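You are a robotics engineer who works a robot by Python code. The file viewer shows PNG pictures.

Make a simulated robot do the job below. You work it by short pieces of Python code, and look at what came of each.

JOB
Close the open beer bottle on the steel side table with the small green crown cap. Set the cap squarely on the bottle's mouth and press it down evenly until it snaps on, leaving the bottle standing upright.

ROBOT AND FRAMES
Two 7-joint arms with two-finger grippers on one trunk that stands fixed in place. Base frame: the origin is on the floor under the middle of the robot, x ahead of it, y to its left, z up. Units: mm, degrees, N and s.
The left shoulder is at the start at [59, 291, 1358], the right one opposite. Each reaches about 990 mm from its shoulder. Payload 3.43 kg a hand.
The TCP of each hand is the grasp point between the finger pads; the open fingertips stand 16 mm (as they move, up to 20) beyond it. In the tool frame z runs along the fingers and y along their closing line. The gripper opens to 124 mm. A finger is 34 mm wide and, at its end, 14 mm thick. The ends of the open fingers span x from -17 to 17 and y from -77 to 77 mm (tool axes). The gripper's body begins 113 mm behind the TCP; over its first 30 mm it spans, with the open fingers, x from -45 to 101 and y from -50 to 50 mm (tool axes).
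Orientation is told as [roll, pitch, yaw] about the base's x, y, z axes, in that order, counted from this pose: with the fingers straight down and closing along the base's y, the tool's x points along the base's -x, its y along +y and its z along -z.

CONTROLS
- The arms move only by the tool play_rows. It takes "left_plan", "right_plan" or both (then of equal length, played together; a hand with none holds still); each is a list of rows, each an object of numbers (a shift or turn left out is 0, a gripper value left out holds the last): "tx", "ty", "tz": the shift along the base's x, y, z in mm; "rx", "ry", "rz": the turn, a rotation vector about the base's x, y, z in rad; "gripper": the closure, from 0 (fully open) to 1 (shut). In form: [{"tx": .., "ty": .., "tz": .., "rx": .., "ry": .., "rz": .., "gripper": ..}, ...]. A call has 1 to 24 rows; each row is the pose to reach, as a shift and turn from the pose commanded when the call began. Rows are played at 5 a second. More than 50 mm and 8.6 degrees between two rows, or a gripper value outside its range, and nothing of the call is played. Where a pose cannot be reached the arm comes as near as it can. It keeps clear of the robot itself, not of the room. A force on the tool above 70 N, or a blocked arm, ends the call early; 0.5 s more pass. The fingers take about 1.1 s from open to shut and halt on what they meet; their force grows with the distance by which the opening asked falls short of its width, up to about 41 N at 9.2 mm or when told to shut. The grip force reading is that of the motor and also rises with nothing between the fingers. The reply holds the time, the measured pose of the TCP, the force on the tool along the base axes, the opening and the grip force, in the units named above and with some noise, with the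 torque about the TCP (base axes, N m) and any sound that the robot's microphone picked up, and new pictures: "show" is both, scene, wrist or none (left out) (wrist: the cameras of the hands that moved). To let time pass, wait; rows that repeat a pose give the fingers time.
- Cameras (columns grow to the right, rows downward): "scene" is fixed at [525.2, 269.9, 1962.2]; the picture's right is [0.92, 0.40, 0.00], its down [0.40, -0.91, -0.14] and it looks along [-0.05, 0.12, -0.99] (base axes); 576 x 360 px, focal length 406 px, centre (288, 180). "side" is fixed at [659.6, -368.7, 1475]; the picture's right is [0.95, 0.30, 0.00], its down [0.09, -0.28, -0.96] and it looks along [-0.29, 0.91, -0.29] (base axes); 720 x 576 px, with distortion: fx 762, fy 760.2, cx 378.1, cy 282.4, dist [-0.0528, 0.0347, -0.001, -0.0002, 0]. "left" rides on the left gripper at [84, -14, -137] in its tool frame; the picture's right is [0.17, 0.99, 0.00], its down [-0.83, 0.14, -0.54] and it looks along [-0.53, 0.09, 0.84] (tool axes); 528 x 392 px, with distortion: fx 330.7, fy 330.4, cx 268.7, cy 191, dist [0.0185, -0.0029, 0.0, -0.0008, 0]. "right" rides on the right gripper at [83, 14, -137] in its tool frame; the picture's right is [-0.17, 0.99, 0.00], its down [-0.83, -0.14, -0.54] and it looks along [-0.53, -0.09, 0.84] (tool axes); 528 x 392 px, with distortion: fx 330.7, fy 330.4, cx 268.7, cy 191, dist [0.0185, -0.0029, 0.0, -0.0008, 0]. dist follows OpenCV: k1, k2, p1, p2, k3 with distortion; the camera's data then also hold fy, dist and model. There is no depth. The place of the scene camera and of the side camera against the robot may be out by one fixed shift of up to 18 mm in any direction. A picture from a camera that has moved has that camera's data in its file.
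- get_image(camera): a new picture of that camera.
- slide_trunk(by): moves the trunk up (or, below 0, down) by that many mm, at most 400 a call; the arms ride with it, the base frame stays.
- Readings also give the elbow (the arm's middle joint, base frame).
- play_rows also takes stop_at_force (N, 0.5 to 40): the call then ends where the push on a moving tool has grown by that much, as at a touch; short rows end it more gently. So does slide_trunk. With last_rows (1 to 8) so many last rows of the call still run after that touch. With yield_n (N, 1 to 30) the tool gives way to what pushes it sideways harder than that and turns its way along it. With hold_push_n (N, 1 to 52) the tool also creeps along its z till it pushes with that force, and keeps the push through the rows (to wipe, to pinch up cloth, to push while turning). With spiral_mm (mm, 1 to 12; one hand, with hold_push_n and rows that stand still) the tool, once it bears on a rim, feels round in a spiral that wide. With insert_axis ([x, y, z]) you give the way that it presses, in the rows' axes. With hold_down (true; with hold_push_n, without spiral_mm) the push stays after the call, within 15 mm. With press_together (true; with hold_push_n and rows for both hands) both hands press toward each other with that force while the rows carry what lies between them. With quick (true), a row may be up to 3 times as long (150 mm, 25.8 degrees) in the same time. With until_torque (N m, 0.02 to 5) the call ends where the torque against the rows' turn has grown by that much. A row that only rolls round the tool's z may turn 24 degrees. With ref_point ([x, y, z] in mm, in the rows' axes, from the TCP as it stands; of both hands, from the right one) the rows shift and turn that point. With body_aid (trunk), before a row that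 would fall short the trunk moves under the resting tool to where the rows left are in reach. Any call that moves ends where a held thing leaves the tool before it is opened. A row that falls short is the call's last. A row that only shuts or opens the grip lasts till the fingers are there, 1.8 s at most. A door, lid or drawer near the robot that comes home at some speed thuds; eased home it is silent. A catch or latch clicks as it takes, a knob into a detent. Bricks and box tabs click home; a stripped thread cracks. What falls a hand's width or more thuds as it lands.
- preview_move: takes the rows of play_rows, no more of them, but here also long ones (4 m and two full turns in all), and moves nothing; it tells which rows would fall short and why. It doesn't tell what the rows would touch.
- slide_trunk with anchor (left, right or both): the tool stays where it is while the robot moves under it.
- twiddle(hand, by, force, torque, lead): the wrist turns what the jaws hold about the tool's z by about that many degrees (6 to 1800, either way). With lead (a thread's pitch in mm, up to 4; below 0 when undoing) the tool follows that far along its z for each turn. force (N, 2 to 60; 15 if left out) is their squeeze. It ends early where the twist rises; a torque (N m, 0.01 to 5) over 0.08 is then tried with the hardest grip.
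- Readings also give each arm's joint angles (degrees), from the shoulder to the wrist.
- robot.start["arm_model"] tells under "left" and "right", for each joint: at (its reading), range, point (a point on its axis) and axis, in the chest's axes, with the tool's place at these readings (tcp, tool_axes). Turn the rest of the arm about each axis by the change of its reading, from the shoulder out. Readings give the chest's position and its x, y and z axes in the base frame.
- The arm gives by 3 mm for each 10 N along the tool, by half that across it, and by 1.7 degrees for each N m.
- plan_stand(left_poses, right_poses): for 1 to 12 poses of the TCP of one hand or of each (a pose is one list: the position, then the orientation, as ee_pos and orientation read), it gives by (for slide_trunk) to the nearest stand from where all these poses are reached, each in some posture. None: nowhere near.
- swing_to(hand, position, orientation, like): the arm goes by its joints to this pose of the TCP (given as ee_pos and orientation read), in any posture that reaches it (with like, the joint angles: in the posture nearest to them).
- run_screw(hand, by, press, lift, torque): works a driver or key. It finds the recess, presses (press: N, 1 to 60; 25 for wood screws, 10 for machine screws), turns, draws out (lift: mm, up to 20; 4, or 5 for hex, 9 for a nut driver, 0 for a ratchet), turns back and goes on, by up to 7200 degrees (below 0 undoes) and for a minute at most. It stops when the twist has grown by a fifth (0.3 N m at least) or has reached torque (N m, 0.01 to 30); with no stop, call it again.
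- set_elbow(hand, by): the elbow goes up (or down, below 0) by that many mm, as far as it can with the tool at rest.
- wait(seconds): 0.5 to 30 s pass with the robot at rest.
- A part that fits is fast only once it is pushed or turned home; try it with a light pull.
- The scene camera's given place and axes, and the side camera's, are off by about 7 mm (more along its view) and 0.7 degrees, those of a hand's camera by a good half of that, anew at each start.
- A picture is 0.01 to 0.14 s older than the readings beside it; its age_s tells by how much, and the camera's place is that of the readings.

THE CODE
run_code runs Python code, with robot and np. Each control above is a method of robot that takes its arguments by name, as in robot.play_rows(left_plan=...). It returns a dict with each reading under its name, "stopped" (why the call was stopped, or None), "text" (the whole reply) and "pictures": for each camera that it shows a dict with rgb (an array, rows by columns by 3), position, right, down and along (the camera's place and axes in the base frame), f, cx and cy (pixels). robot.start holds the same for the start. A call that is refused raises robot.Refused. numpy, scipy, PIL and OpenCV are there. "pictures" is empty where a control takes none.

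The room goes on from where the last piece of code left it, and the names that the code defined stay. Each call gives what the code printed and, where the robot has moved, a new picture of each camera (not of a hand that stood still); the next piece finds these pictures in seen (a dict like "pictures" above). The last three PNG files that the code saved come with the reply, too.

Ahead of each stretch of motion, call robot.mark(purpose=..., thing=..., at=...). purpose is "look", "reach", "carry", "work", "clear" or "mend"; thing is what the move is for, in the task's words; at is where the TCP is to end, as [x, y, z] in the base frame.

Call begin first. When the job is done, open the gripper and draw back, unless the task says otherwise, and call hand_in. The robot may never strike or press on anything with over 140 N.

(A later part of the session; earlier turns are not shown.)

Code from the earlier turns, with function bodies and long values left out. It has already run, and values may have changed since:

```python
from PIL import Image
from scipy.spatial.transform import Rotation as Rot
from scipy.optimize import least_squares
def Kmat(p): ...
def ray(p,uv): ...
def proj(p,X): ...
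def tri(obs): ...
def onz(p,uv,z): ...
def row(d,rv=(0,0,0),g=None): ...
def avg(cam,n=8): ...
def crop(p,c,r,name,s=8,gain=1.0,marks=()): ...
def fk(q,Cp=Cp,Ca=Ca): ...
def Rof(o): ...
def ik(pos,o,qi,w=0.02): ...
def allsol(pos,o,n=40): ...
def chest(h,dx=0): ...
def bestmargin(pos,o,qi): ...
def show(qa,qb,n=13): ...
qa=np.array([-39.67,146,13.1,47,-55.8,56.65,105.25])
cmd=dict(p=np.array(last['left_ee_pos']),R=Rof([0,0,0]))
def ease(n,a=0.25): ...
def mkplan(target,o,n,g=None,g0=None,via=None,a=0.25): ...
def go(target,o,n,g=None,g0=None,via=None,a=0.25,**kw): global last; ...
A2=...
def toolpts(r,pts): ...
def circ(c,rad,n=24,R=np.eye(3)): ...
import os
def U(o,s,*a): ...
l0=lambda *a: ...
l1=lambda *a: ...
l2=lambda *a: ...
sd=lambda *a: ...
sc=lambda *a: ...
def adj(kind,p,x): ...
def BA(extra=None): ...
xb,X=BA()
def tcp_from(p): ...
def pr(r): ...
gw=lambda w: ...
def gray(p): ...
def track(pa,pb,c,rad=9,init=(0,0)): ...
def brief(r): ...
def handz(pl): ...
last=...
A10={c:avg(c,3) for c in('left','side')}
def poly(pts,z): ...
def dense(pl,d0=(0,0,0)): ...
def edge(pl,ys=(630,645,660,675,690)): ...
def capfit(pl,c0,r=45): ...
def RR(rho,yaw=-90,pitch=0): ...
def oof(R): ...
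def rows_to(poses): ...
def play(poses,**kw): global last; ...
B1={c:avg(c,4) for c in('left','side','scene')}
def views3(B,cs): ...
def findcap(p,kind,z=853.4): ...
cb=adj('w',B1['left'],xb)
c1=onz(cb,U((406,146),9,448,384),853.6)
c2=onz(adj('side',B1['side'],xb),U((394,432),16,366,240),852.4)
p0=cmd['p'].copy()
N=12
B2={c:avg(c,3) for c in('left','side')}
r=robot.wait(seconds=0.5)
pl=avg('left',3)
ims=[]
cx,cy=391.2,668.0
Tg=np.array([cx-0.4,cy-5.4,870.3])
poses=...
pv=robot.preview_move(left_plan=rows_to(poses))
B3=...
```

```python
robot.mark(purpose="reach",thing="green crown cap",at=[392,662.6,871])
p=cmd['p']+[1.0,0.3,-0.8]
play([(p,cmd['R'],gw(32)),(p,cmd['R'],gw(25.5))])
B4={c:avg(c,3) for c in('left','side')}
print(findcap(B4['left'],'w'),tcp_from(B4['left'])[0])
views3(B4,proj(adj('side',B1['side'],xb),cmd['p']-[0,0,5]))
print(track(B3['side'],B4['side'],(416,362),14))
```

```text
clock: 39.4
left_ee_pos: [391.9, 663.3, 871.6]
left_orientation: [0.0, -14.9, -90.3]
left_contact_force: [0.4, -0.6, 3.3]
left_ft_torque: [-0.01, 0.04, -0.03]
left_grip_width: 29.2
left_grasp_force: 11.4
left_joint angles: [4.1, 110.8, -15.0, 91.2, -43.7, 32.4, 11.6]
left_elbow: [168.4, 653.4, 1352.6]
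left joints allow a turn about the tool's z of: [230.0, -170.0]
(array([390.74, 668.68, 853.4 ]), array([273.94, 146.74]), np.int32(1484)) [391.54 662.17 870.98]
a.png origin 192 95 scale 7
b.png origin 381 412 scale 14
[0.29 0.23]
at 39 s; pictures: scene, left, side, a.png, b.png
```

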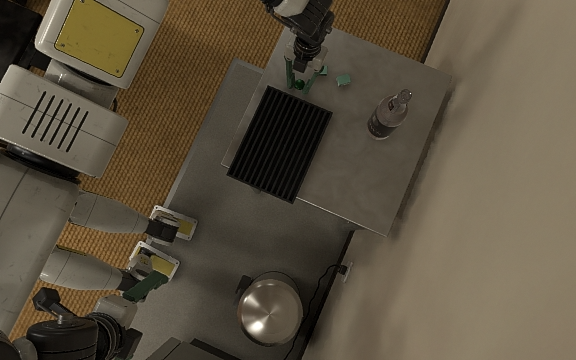

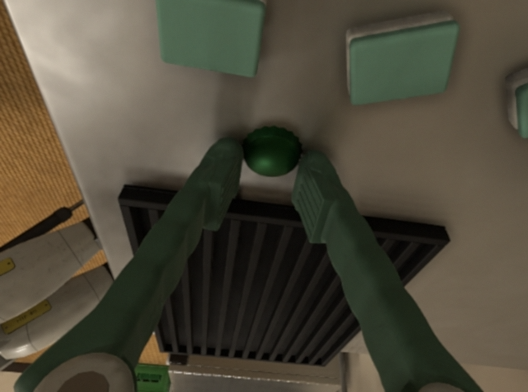

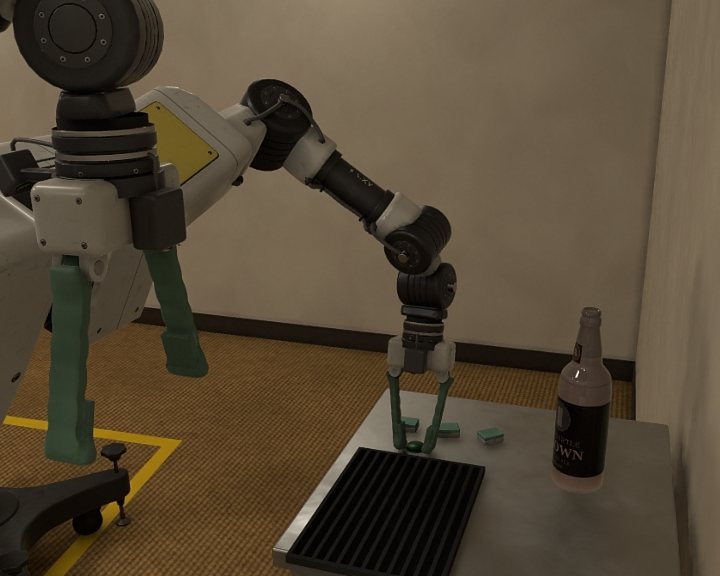

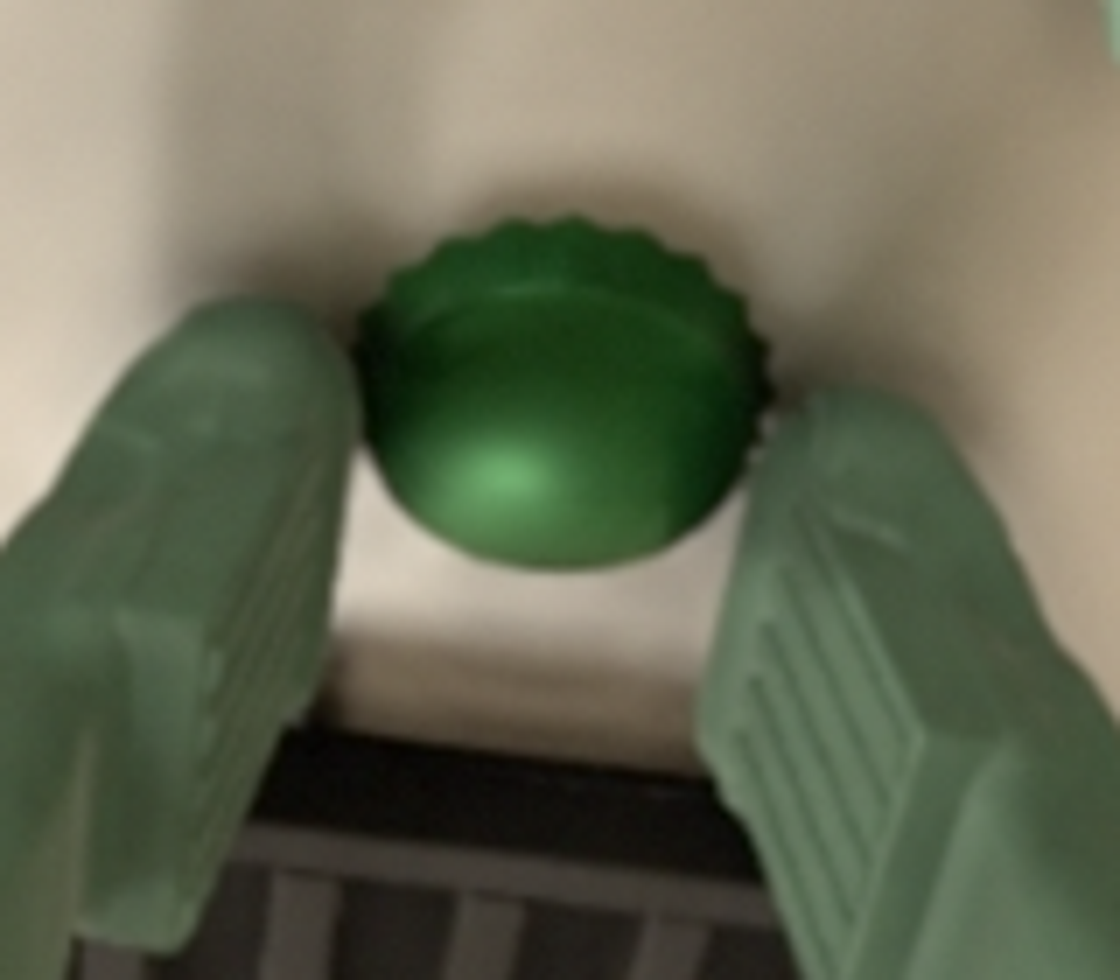

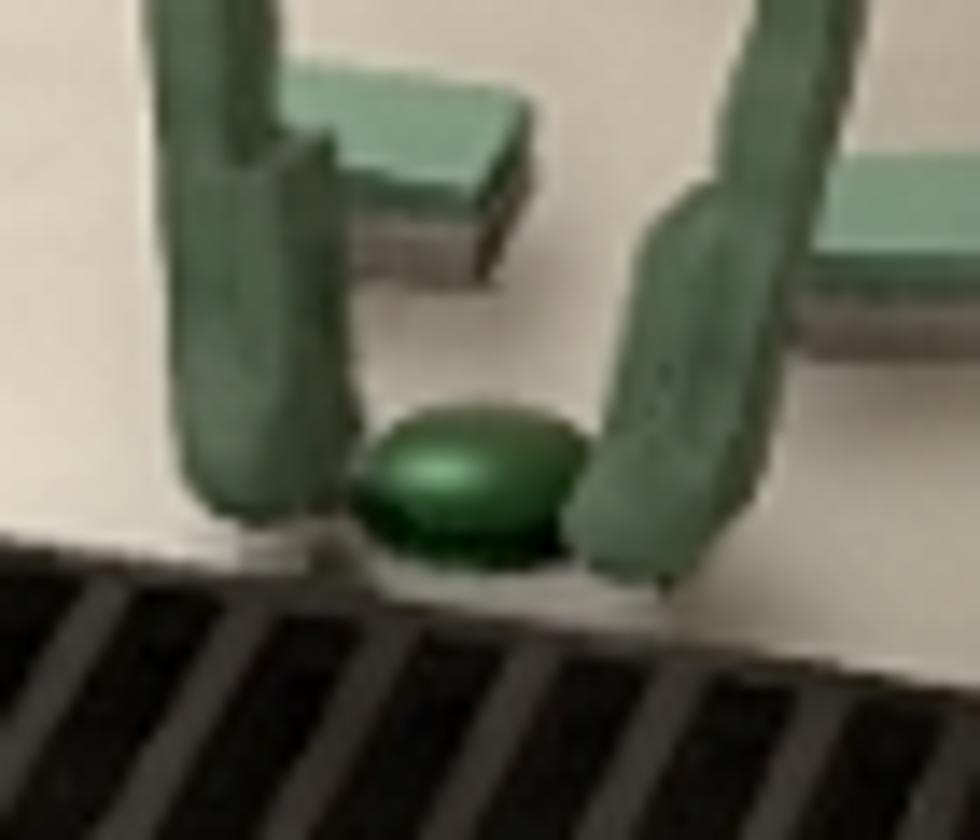

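```python
robot.mark(purpose="carry",thing="green crown cap",at=[649,642,1135])
p=cmd['p'].copy()
play([(p+[0,0,z],cmd['R'],None) for z in (3,9,17,23)])
B5={c:avg(c,3) for c in('left','side')};R5b=last
print(findcap(B5['left'],'w'),tcp_from(B5['left'])[0])
views3(B5,proj(adj('side',B1['side'],xb),cmd['p']-[0,0,5]))
```

```text
clock: 40.7
left_ee_pos: [390.5, 663.5, 891.2]
left_orientation: [0.0, -14.9, -90.3]
left_contact_force: [-0.2, 0.9, -0.1]
left_ft_torque: [0.0, -0.01, 0.01]
left_grip_width: 29.2
left_grasp_force: 11.5
left_joint angles: [8.7, 112.2, -17.8, 92.4, -45.2, 33.6, 11.7]
left_elbow: [164.6, 650.5, 1368.2]
left joints allow a turn about the tool's z of: [230.0, -170.0]
(array([392.95, 653.82, 853.4 ]), array([274.07, 147.18]), np.int32(1438)) [391.45 664.11 891.43]
a.png origin 192 95 scale 7
b.png origin 381 399 scale 14
at 41 s; pictures: scene, left, side, a.png, b.png
```

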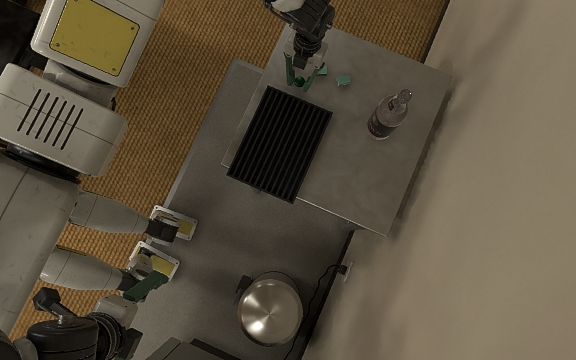

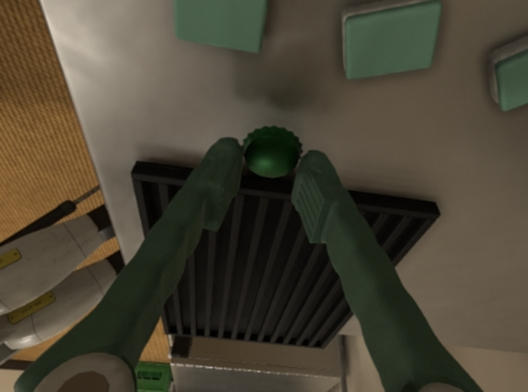

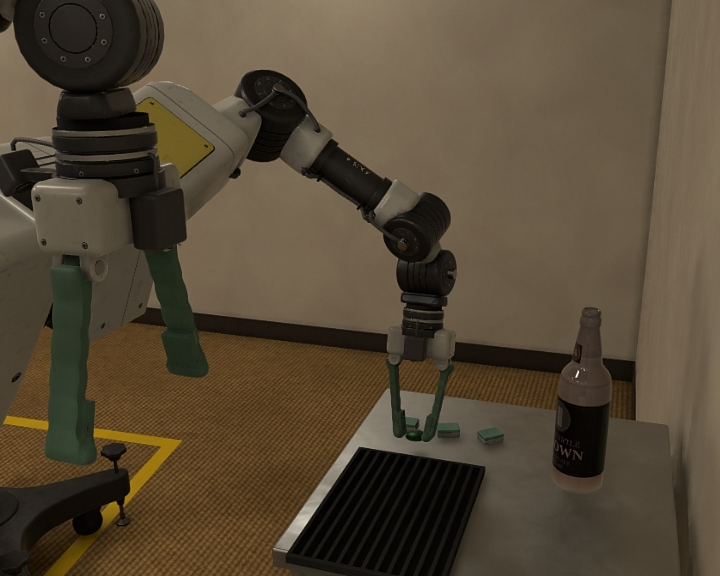

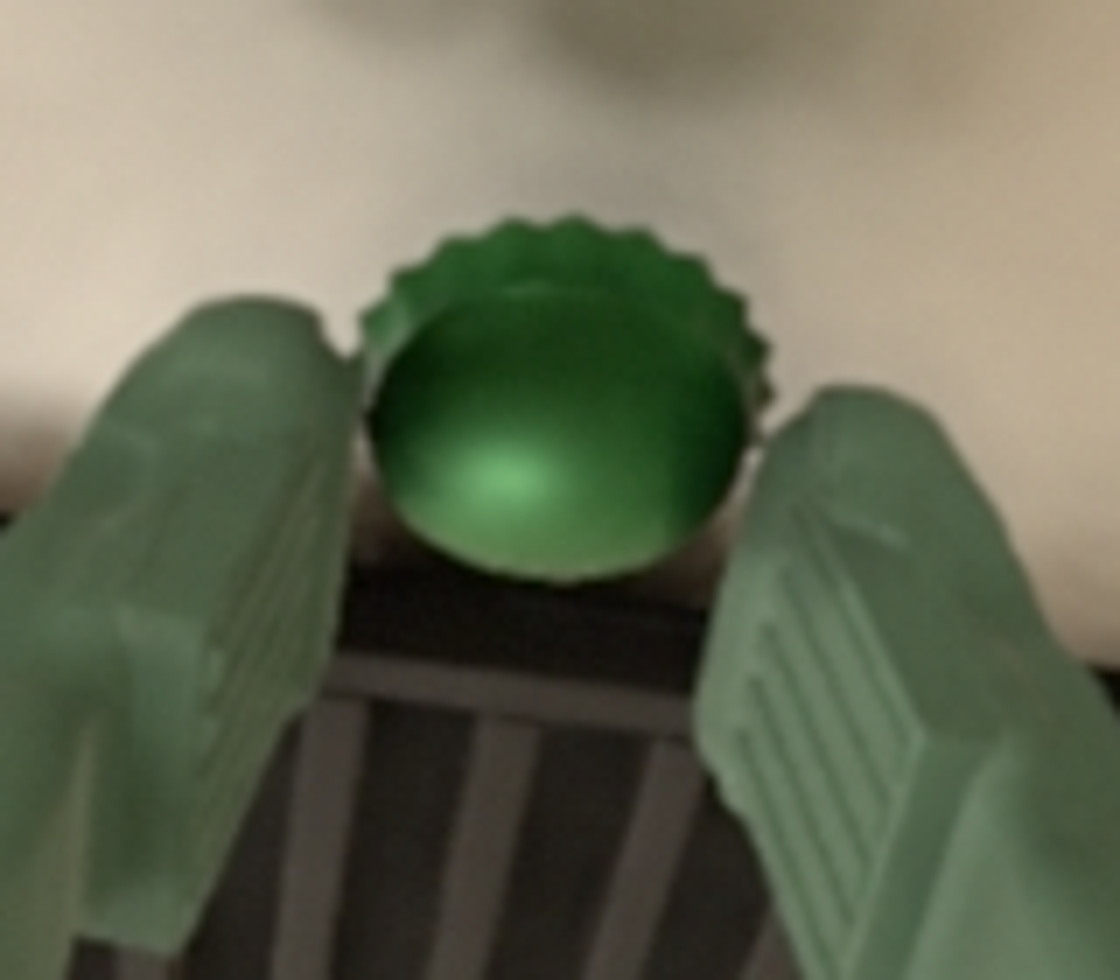

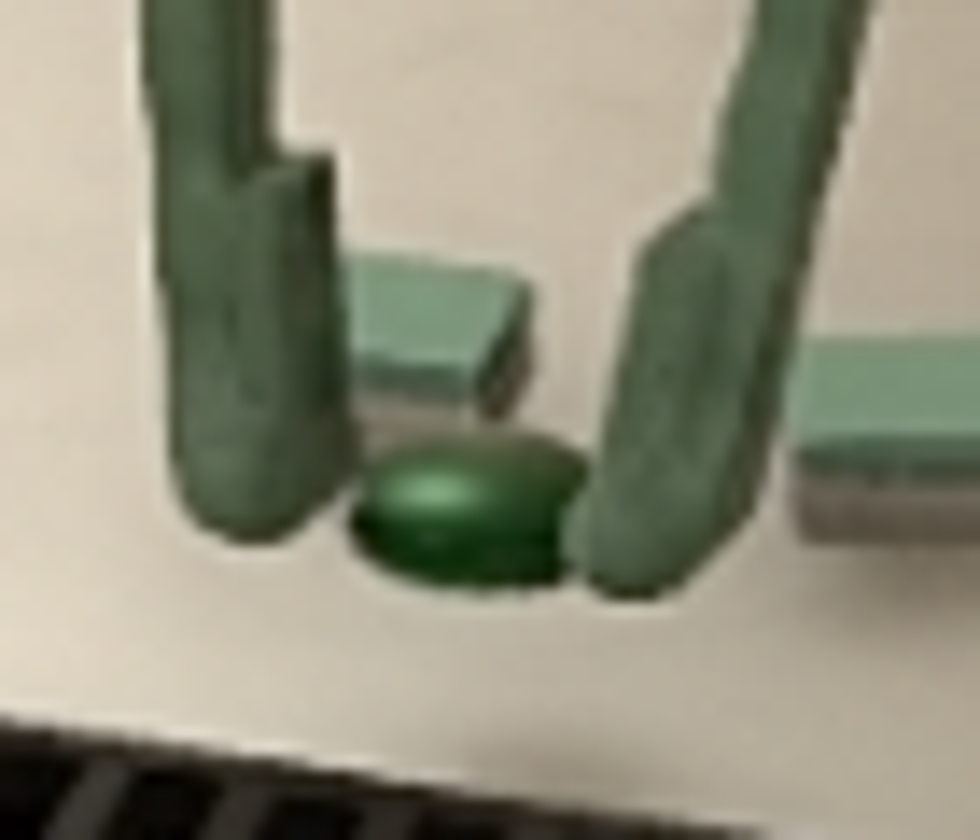

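```python
c4=adj('w',B4['left'],xb);t4,R4m=tcp_from(B4['left'])
ZT=850.4
capw=onz(c4,U((192,95),7,563,393),ZT+3.0);print(capw,t4)
capT=(np.array([capw[0],capw[1],ZT])-t4)@R4m;print('cap base centre in tool',capT, 'axis',np.array([0,0,1.])@R4m)
# check by the teeth ring, with the cap in the air
teeth=np.array([(360,322),(393,273),(447,238),(511,217),(577,214),(645,229),(705,257),(747,297),(771,345),(775,394),(762,441)])/7+[192,95]
c5=adj('w',B5['left'],xb);t5,R5m=tcp_from(B5['left'])
def ringres(x):
    R=Rot.from_rotvec(np.radians([x[3],x[4],0])).as_matrix()
    a=x[5]-np.arange(len(teeth))*2*np.pi/21
    return np.r_[(proj(c5,x[:3]+x[6]*np.c_[np.cos(a),np.sin(a),0*a]@R.T)-teeth).ravel(),(x[6]-16.05)*5]
s=least_squares(ringres,np.r_[t5+R5m@capT,0,0,2.9,16.05]);print(s.x,np.abs(s.fun).max(),(s.x[:3]-t5)@R5m)
M=np.array([644,642.3,1116.])
def carry(yaw,h=22,N=20):
    R1=RR(0,yaw,-15);T=M+[0,0,h]-R1@capT;p0=cmd['p']
    P_=[p0,p0+[0,0,170],T+[-130,5,35],T];out=[]
    for s in ease(N,0.3):
        out.append(((1-s)**3*P_[0]+3*s*(1-s)**2*P_[1]+3*s*s*(1-s)*P_[2]+s**3*P_[3],RR(0,-90+(yaw+90)*s,-15),None))
    return out
for yaw in(-60,-45,-30,-15):
    ps=carry(yaw);T=ps[-1][0]
    print(yaw,T,robot.preview_move(left_plan=rows_to(ps+[(T+[6,0,5],ps[-1][1],None),(T+[6,0,-50],ps[-1][1],None)]))['text'],bestmargin(T,[0,-15,yaw],qa+np.r_[np.zeros(6),yaw]))
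```

```text
[390.46 665.68 853.4 ] [391.54 662.17 870.98]
cap base centre in tool [ 8.7  -1.07 18.98] axis [-0.26 -0.   -0.97]
[390.31 666.15 872.2   -0.55   2.32   2.85  16.05] 0.46451593489382503 [ 6.88 -1.14 18.07]
-60 [ 646.67  639.81 1158.59] every row is in reach (array([-15.2, 144.1,   1.6,  49.8, -42. ,  74.3,  52.6,   2.9]), np.float64(0.0))
-45 [ 647.23  640.59 1158.59] every row is in reach (array([-16.7, 141. ,  15.7,  47. , -64.7,  63.3,  50. ,   6. ]), np.float64(0.0))
-30 [ 647.56  641.48 1158.59] every row is in reach (array([-15.9, 136.4,  28.2,  49.7, -73.4,  49.1,  61.2,  10.6]), np.float64(0.0))
-15 [ 647.65  642.43 1158.59] every row is in reach (array([-12.4, 134. ,  29.4,  57.2, -71. ,  41.4,  81.2,  13. ]), np.float64(0.0))
at 41 s; pictures: scene, side
```

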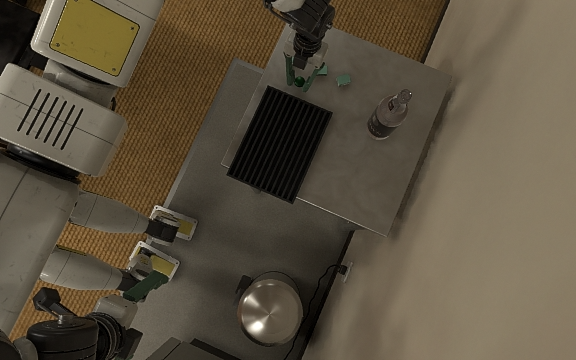

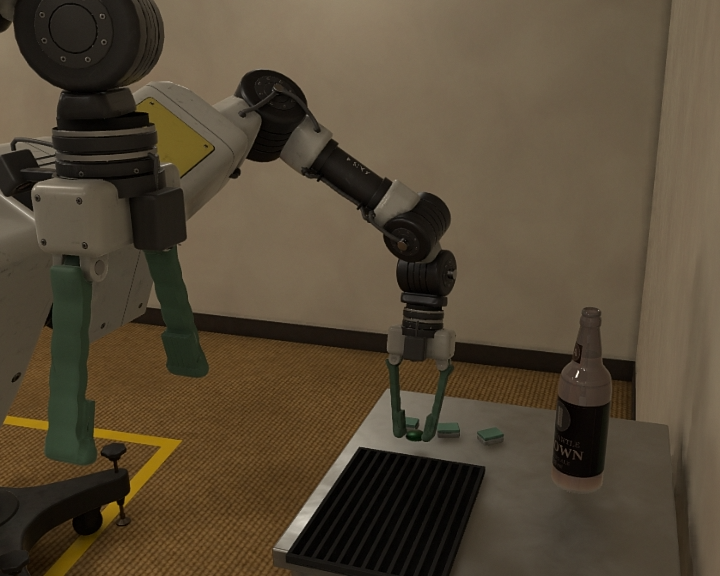

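```python
YAW=-45
ps=carry(YAW,22,22)
robot.mark(purpose="carry",thing="green crown cap",at=[float(v) for v in ps[-1][0]])
play(ps)
C1={c:avg(c,6) for c in('left','side','scene')}
print(tcp_from(C1['left'])[0])
def views4(B):
    crop(B['left'],(275,135),(60,55),'a.png',9,2.0)
    crop(B['side'],(591,305),(35,35),'b.png',14,1.8)
views4(C1)
```

```text
clock: 45.5
left_ee_pos: [646.3, 641.0, 1158.0]
left_orientation: [-0.3, -15.0, -45.2]
left_contact_force: [-0.1, 0.2, 0.8]
left_ft_torque: [-0.02, 0.0, -0.01]
left_grip_width: 29.2
left_grasp_force: 11.8
left_joint angles: [-13.4, 141.4, 9.1, 52.2, -53.3, 65.3, 59.5]
left_elbow: [317.6, 530.0, 1450.8]
left joints allow a turn about the tool's z of: [280.0, -140.0]
[ 646.33  641.28 1159.22]
a.png origin 215 80 scale 9
b.png origin 556 270 scale 14
at 45 s; pictures: scene, left, side, a.png, b.png
```

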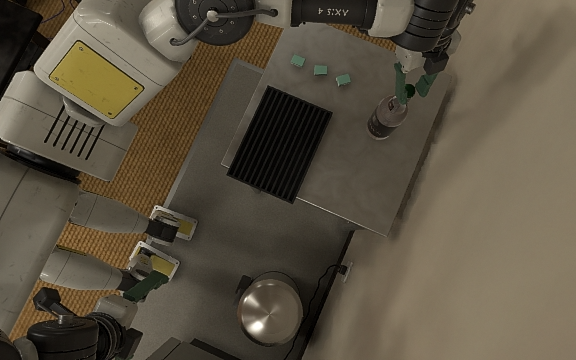

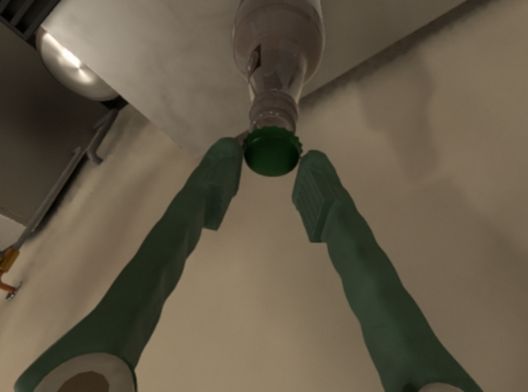

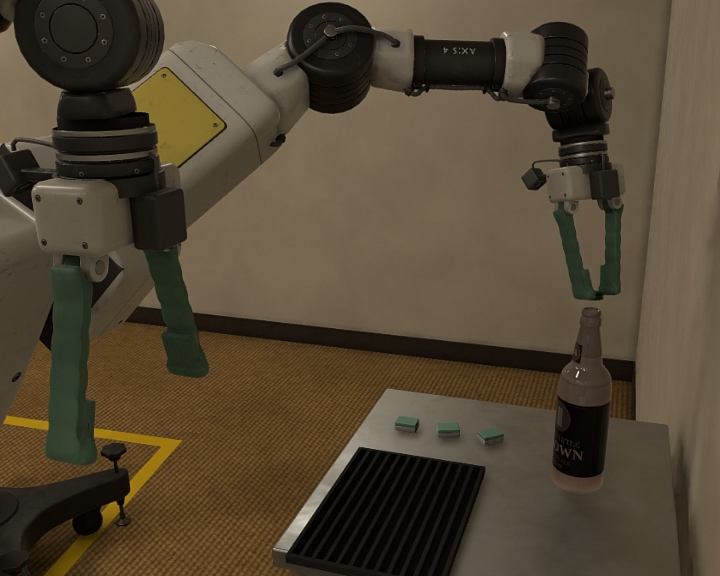

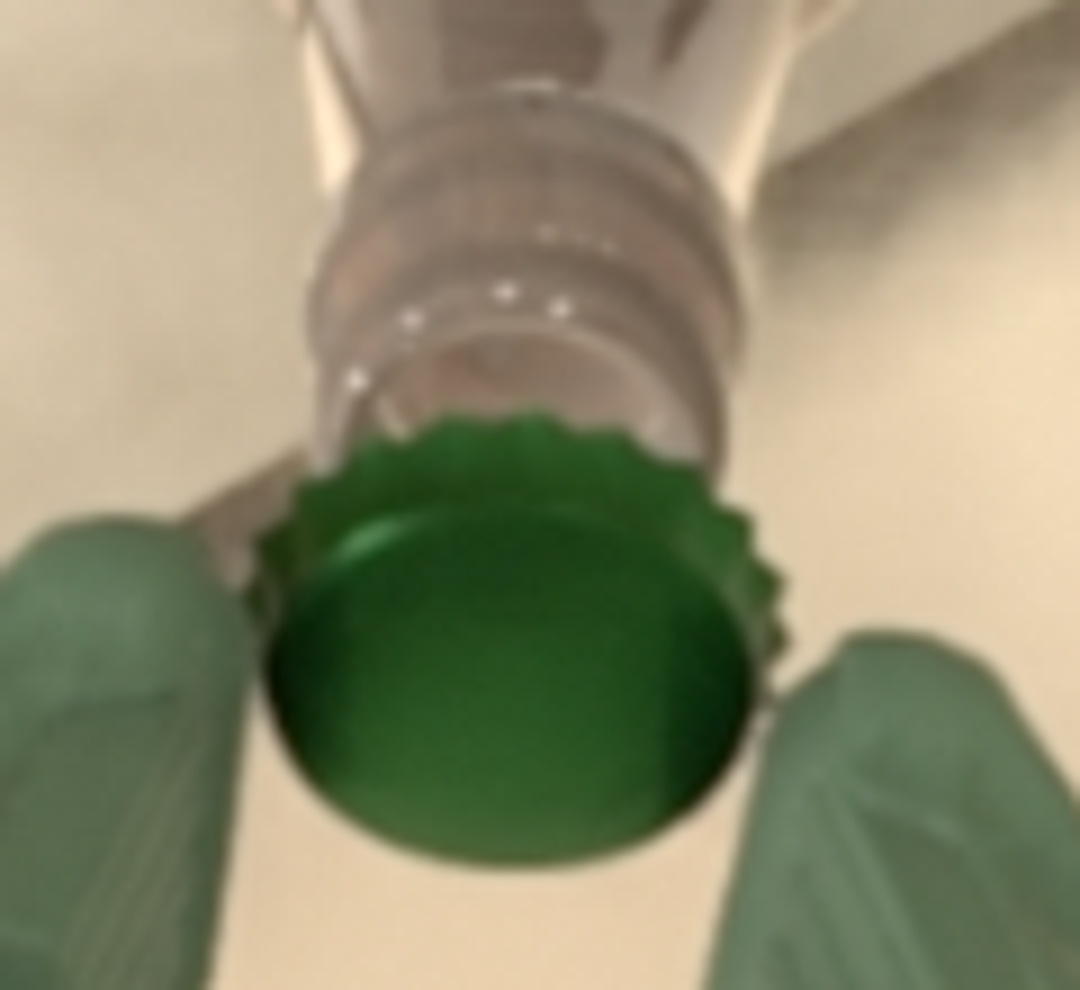

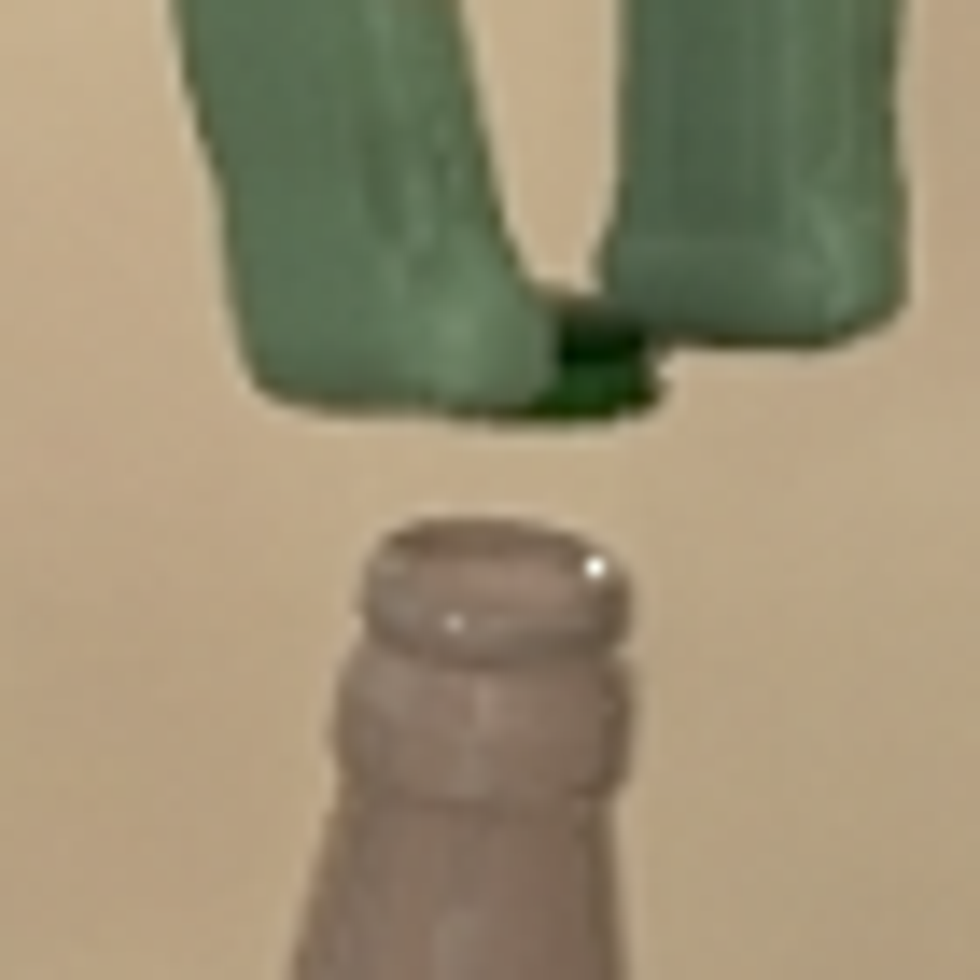

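```python
def cams(B): return adj('w',B['left'],xb),adj('side',B['side'],xb)
cw,cs=cams(C1);t1,R1m=tcp_from(C1['left'])
teeth=np.array([(256,543),(298,484),(364,440),(452,413),(537,411),(622,428),(702,464),(754,516),(787,579),(792,641),(775,703)])/9+[215,80]
c5=cw
s=least_squares(lambda x:np.r_[ringres(x),x[3:5]/1.0*0.3],np.r_[t1+R1m@capT,0,0,2.85+np.pi/4,16.05]);print(s.x,np.abs(s.fun).max())
uvcap=proj(cw,s.x[:3]);print(uvcap)
Xc,e=tri([(cw,uvcap),(cs,U((556,270),14,509,378))]);print('cap',Xc,e,t1+R1m@capT)
Xm,e=tri([(cw,U((215,80),9,521,420)),(cs,U((556,270),14,498,594))]);print('bead',Xm,e)
crop(C1['left'],(275,130),(50,50),'a.png',11,2.0,[proj(cw,circ(Xc,16,60)),proj(cw,circ(Xm,13.5,60)),proj(cw,circ(Xm-[0,0,12],15,60))])
crop(C1['side'],(591,305),(25,25),'b.png',20,1.8,[proj(cs,circ(Xc,16,60)),proj(cs,circ(Xm,13.5,60)),proj(cs,circ(Xm-[0,0,12],15,60))])
cc=adj('scene',C1['scene'],xb)
crop(C1['scene'],(408,92),(20,20),'c.png',24,1.8,[proj(cc,circ(Xc,16,60)),proj(cc,circ(Xm,13.5,60))])
```

```text
[ 643.78  642.1  1140.22   -0.88    1.12    3.64   16.05] 0.442633261021399
[272.1  151.02]
cap [ 644.57  640.23 1136.42] [array([-1.71, -2.16]), array([ 1.  , -0.46])] [ 643.01  642.93 1138.64]
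bead [ 644.94  639.61 1114.31] [array([-1.29, -1.6 ]), array([ 0.82, -0.33])]
a.png origin 225 80 scale 11
b.png origin 566 280 scale 20
c.png origin 388 72 scale 24
at 45 s; pictures: a.png, b.png, c.png
```

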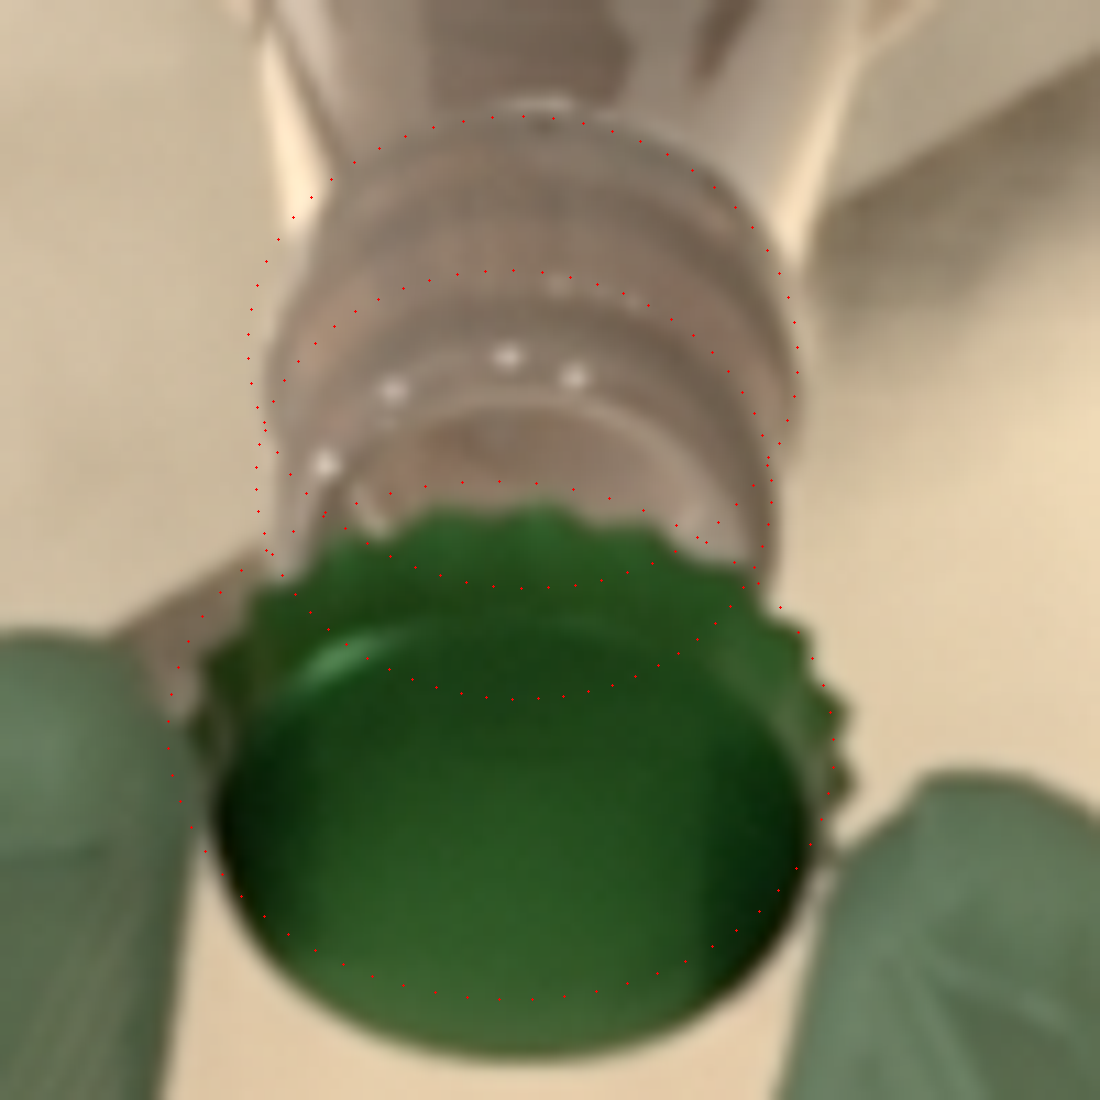

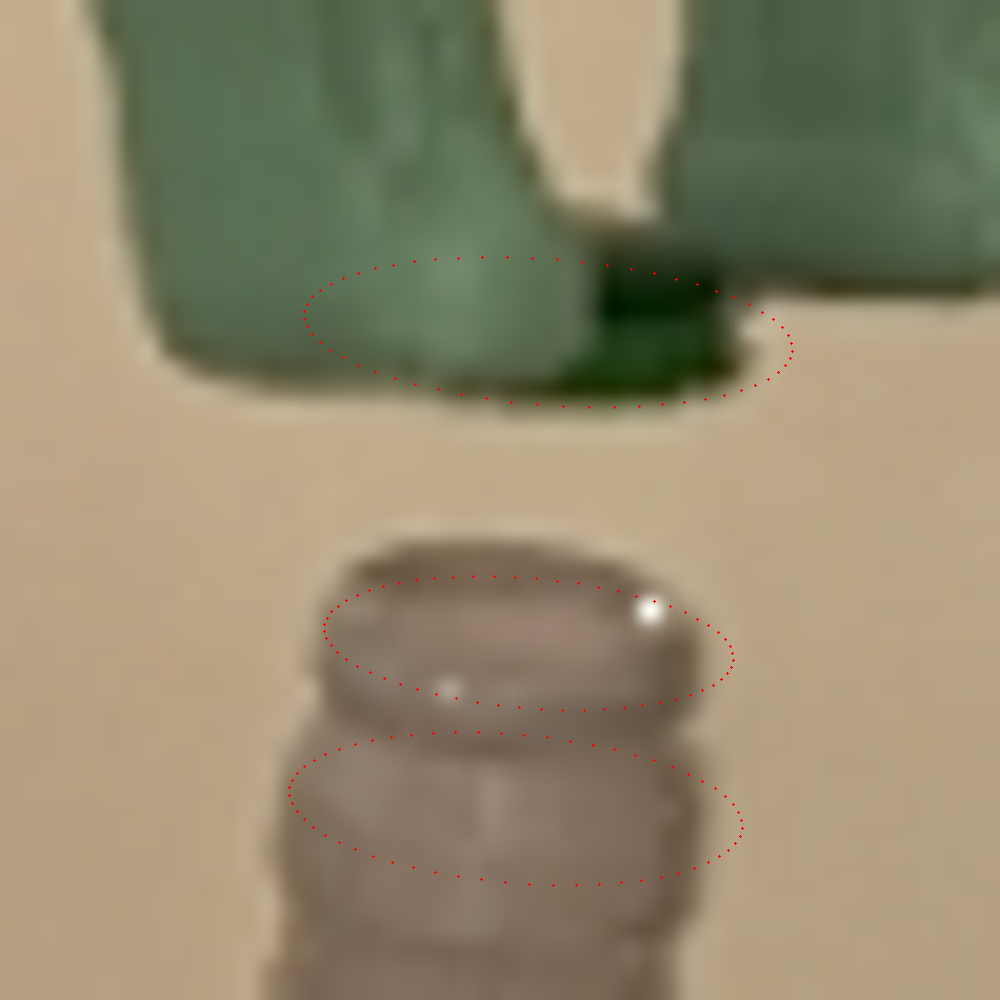

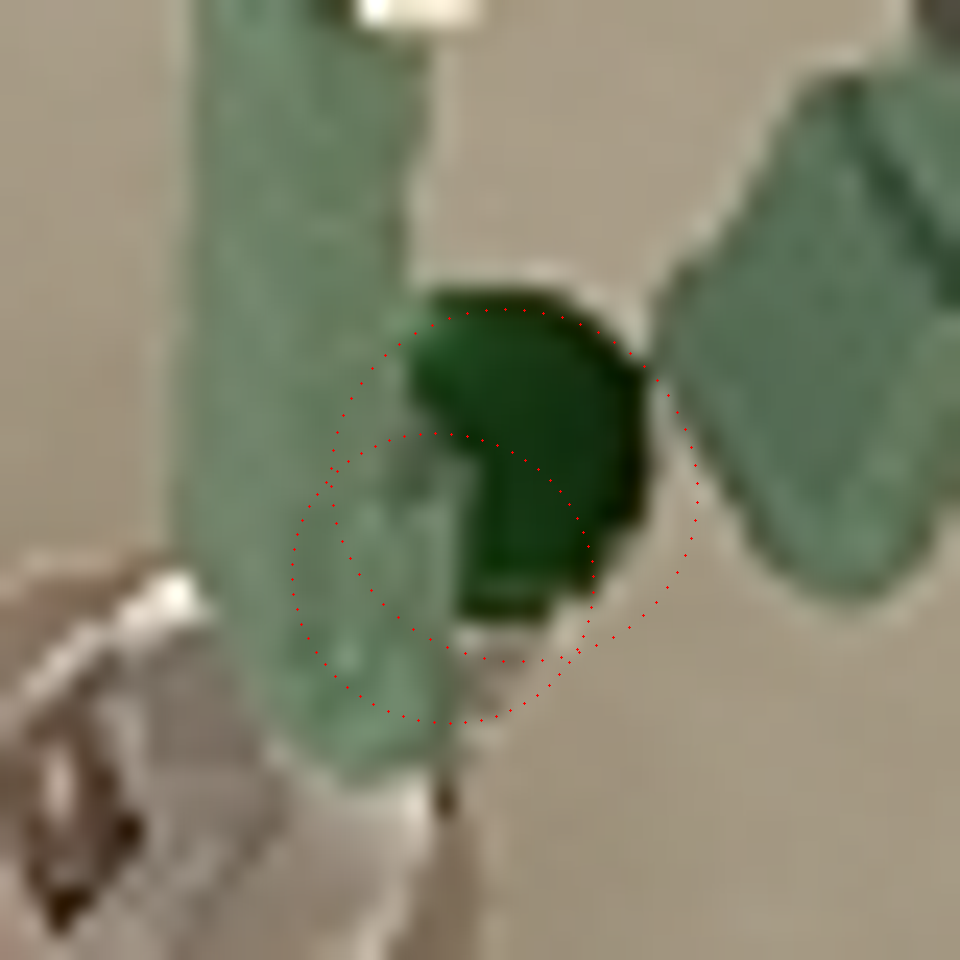

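```python
p=cmd['p'].copy();d=np.array([0.3,-0.6,-15])
robot.mark(purpose="carry",thing="green crown cap",at=[float(v) for v in p+[0.3,-0.6,-23]])
play([(p+d*s,cmd['R'],None) for s in ease(5,0.4)])
C2={c:avg(c,6) for c in('left','side')}
t2=tcp_from(C2['left'])[0];print(t2,t2-t1)
ds=track(C1['side'],C2['side'],(596,288),14,(-1,11));print('side shift',ds,'expected',proj(cs,Xc+d)-proj(cs,Xc))
dw=track(C1['left'],C2['left'],(274,103),16,(0,18));print('wrist shift',dw,'expected',proj(cw,Xm-[0,0,8]-d+[-8,8,0])-proj(cw,Xm-[0,0,8]+[-8,8,0]))
views4(C2)
```

```text
clock: 46.6
left_ee_pos: [646.6, 640.1, 1143.3]
left_orientation: [-0.3, -15.0, -45.2]
left_contact_force: [0.2, -0.3, 0.5]
left_ft_torque: [-0.04, 0.03, -0.01]
left_grip_width: 29.2
left_grasp_force: 11.3
left_joint angles: [-13.9, 140.1, 10.7, 53.8, -52.9, 62.8, 60.1]
left_elbow: [313.0, 532.8, 1443.2]
left joints allow a turn about the tool's z of: [280.0, -140.0]
[ 646.68  639.98 1143.9 ] [  0.35  -1.3  -15.32]
side shift [-0.26 10.29] expected [-0.62 10.63]
wrist shift [-2.16  2.99] expected [-0.36 14.27]
a.png origin 215 80 scale 9
b.png origin 556 270 scale 14
at 47 s; pictures: scene, left, side, a.png, b.png
```

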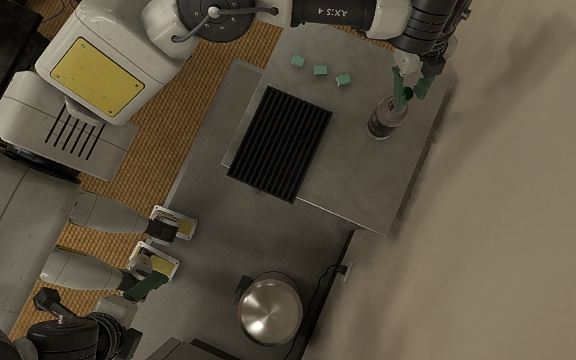

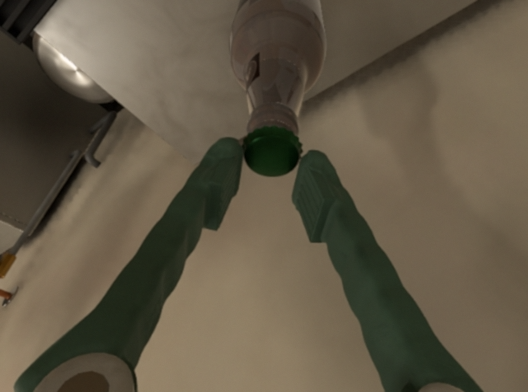

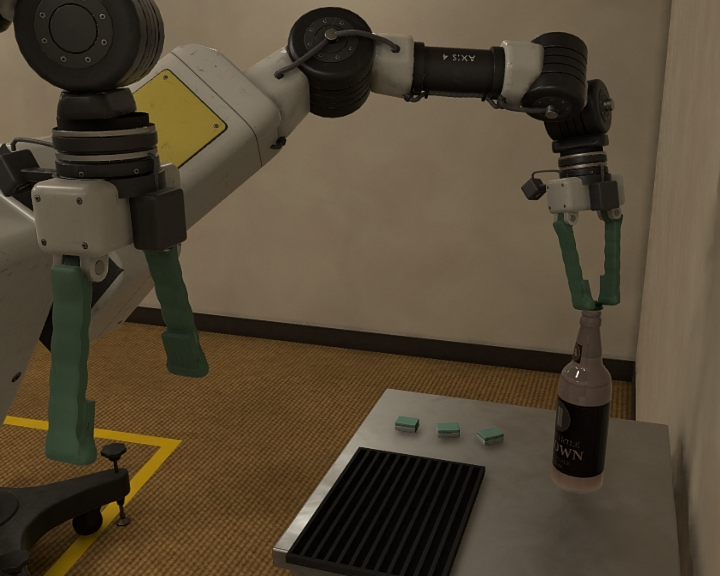

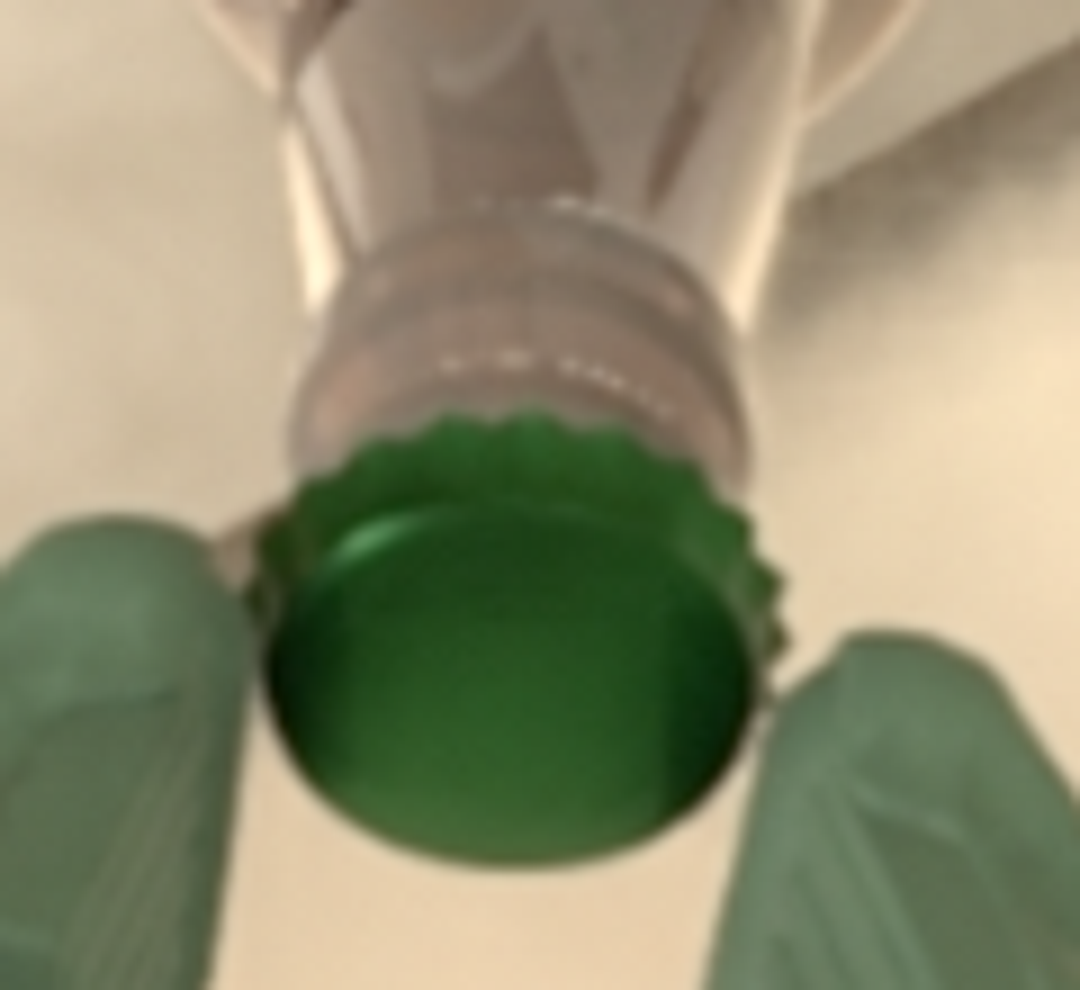

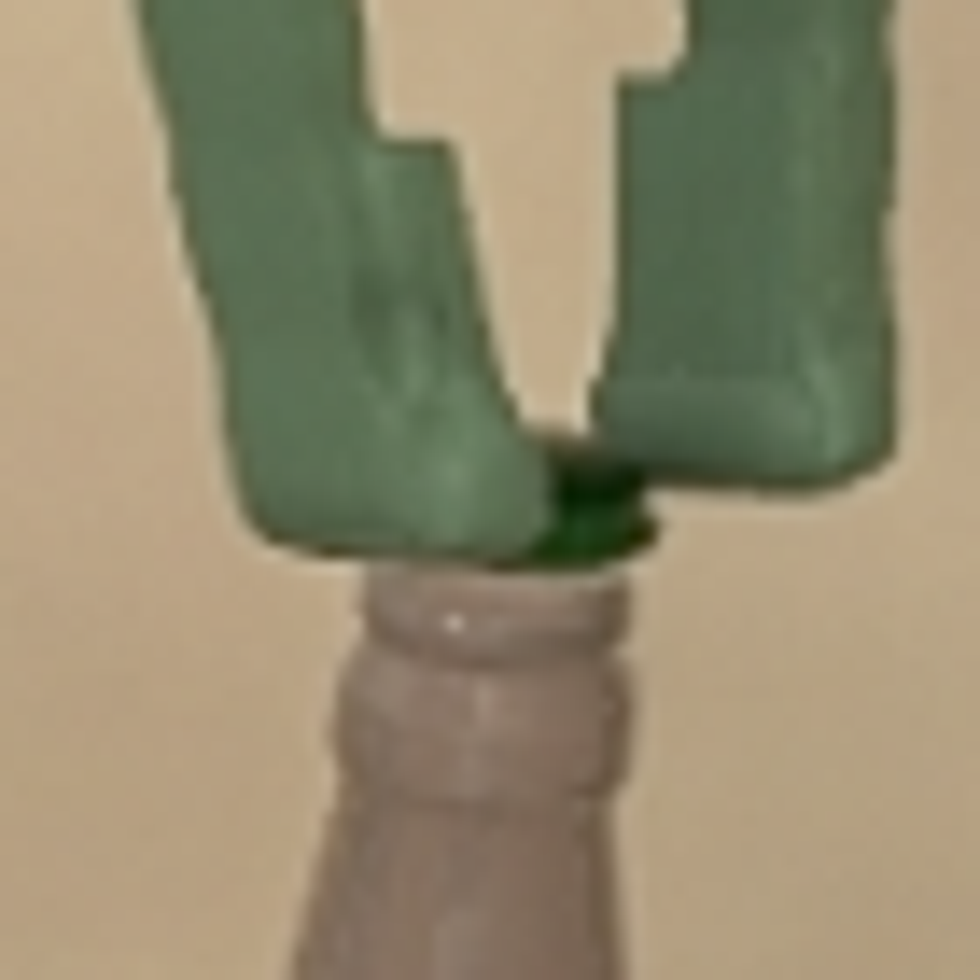

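```python
p=cmd['p'].copy()
r=play([(p+[0,0.1,-z],cmd['R'],None) for z in (1.5,3,4,5,6,7,8,9,10,11,12)],stop_at_force=3)
C3={c:avg(c,6) for c in('left','side')}
t3=tcp_from(C3['left'])[0];print(t3,t3-t2)
print('side shift',track(C2['side'],C3['side'],(596,286),12,(0,5)),'bottle',track(C2['side'],C3['side'],(588,348),14))
views4(C3)
```

```text
clock: 48.9
left_ee_pos: [645.7, 639.8, 1137.4]
left_orientation: [-0.2, -15.0, -45.2]
left_contact_force: [0.2, -0.1, -0.5]
left_ft_torque: [0.02, 0.02, -0.03]
left_grip_width: 26.5
left_grasp_force: 2.3
left_joint angles: [-14.0, 139.5, 11.2, 54.6, -52.8, 61.7, 60.3]
left_elbow: [315.0, 534.5, 1443.8]
left joints allow a turn about the tool's z of: [280.0, -140.0]
stopped in row 8 (left hand): the held thing left the tool; the commanded pose is now the measured one
[ 645.99  639.53 1137.5 ] [-0.69 -0.45 -6.41]
side shift [-0.97  3.88] bottle [-0. -0.]
a.png origin 215 80 scale 9
b.png origin 556 270 scale 14
at 49 s; pictures: scene, left, side, a.png, b.png
```

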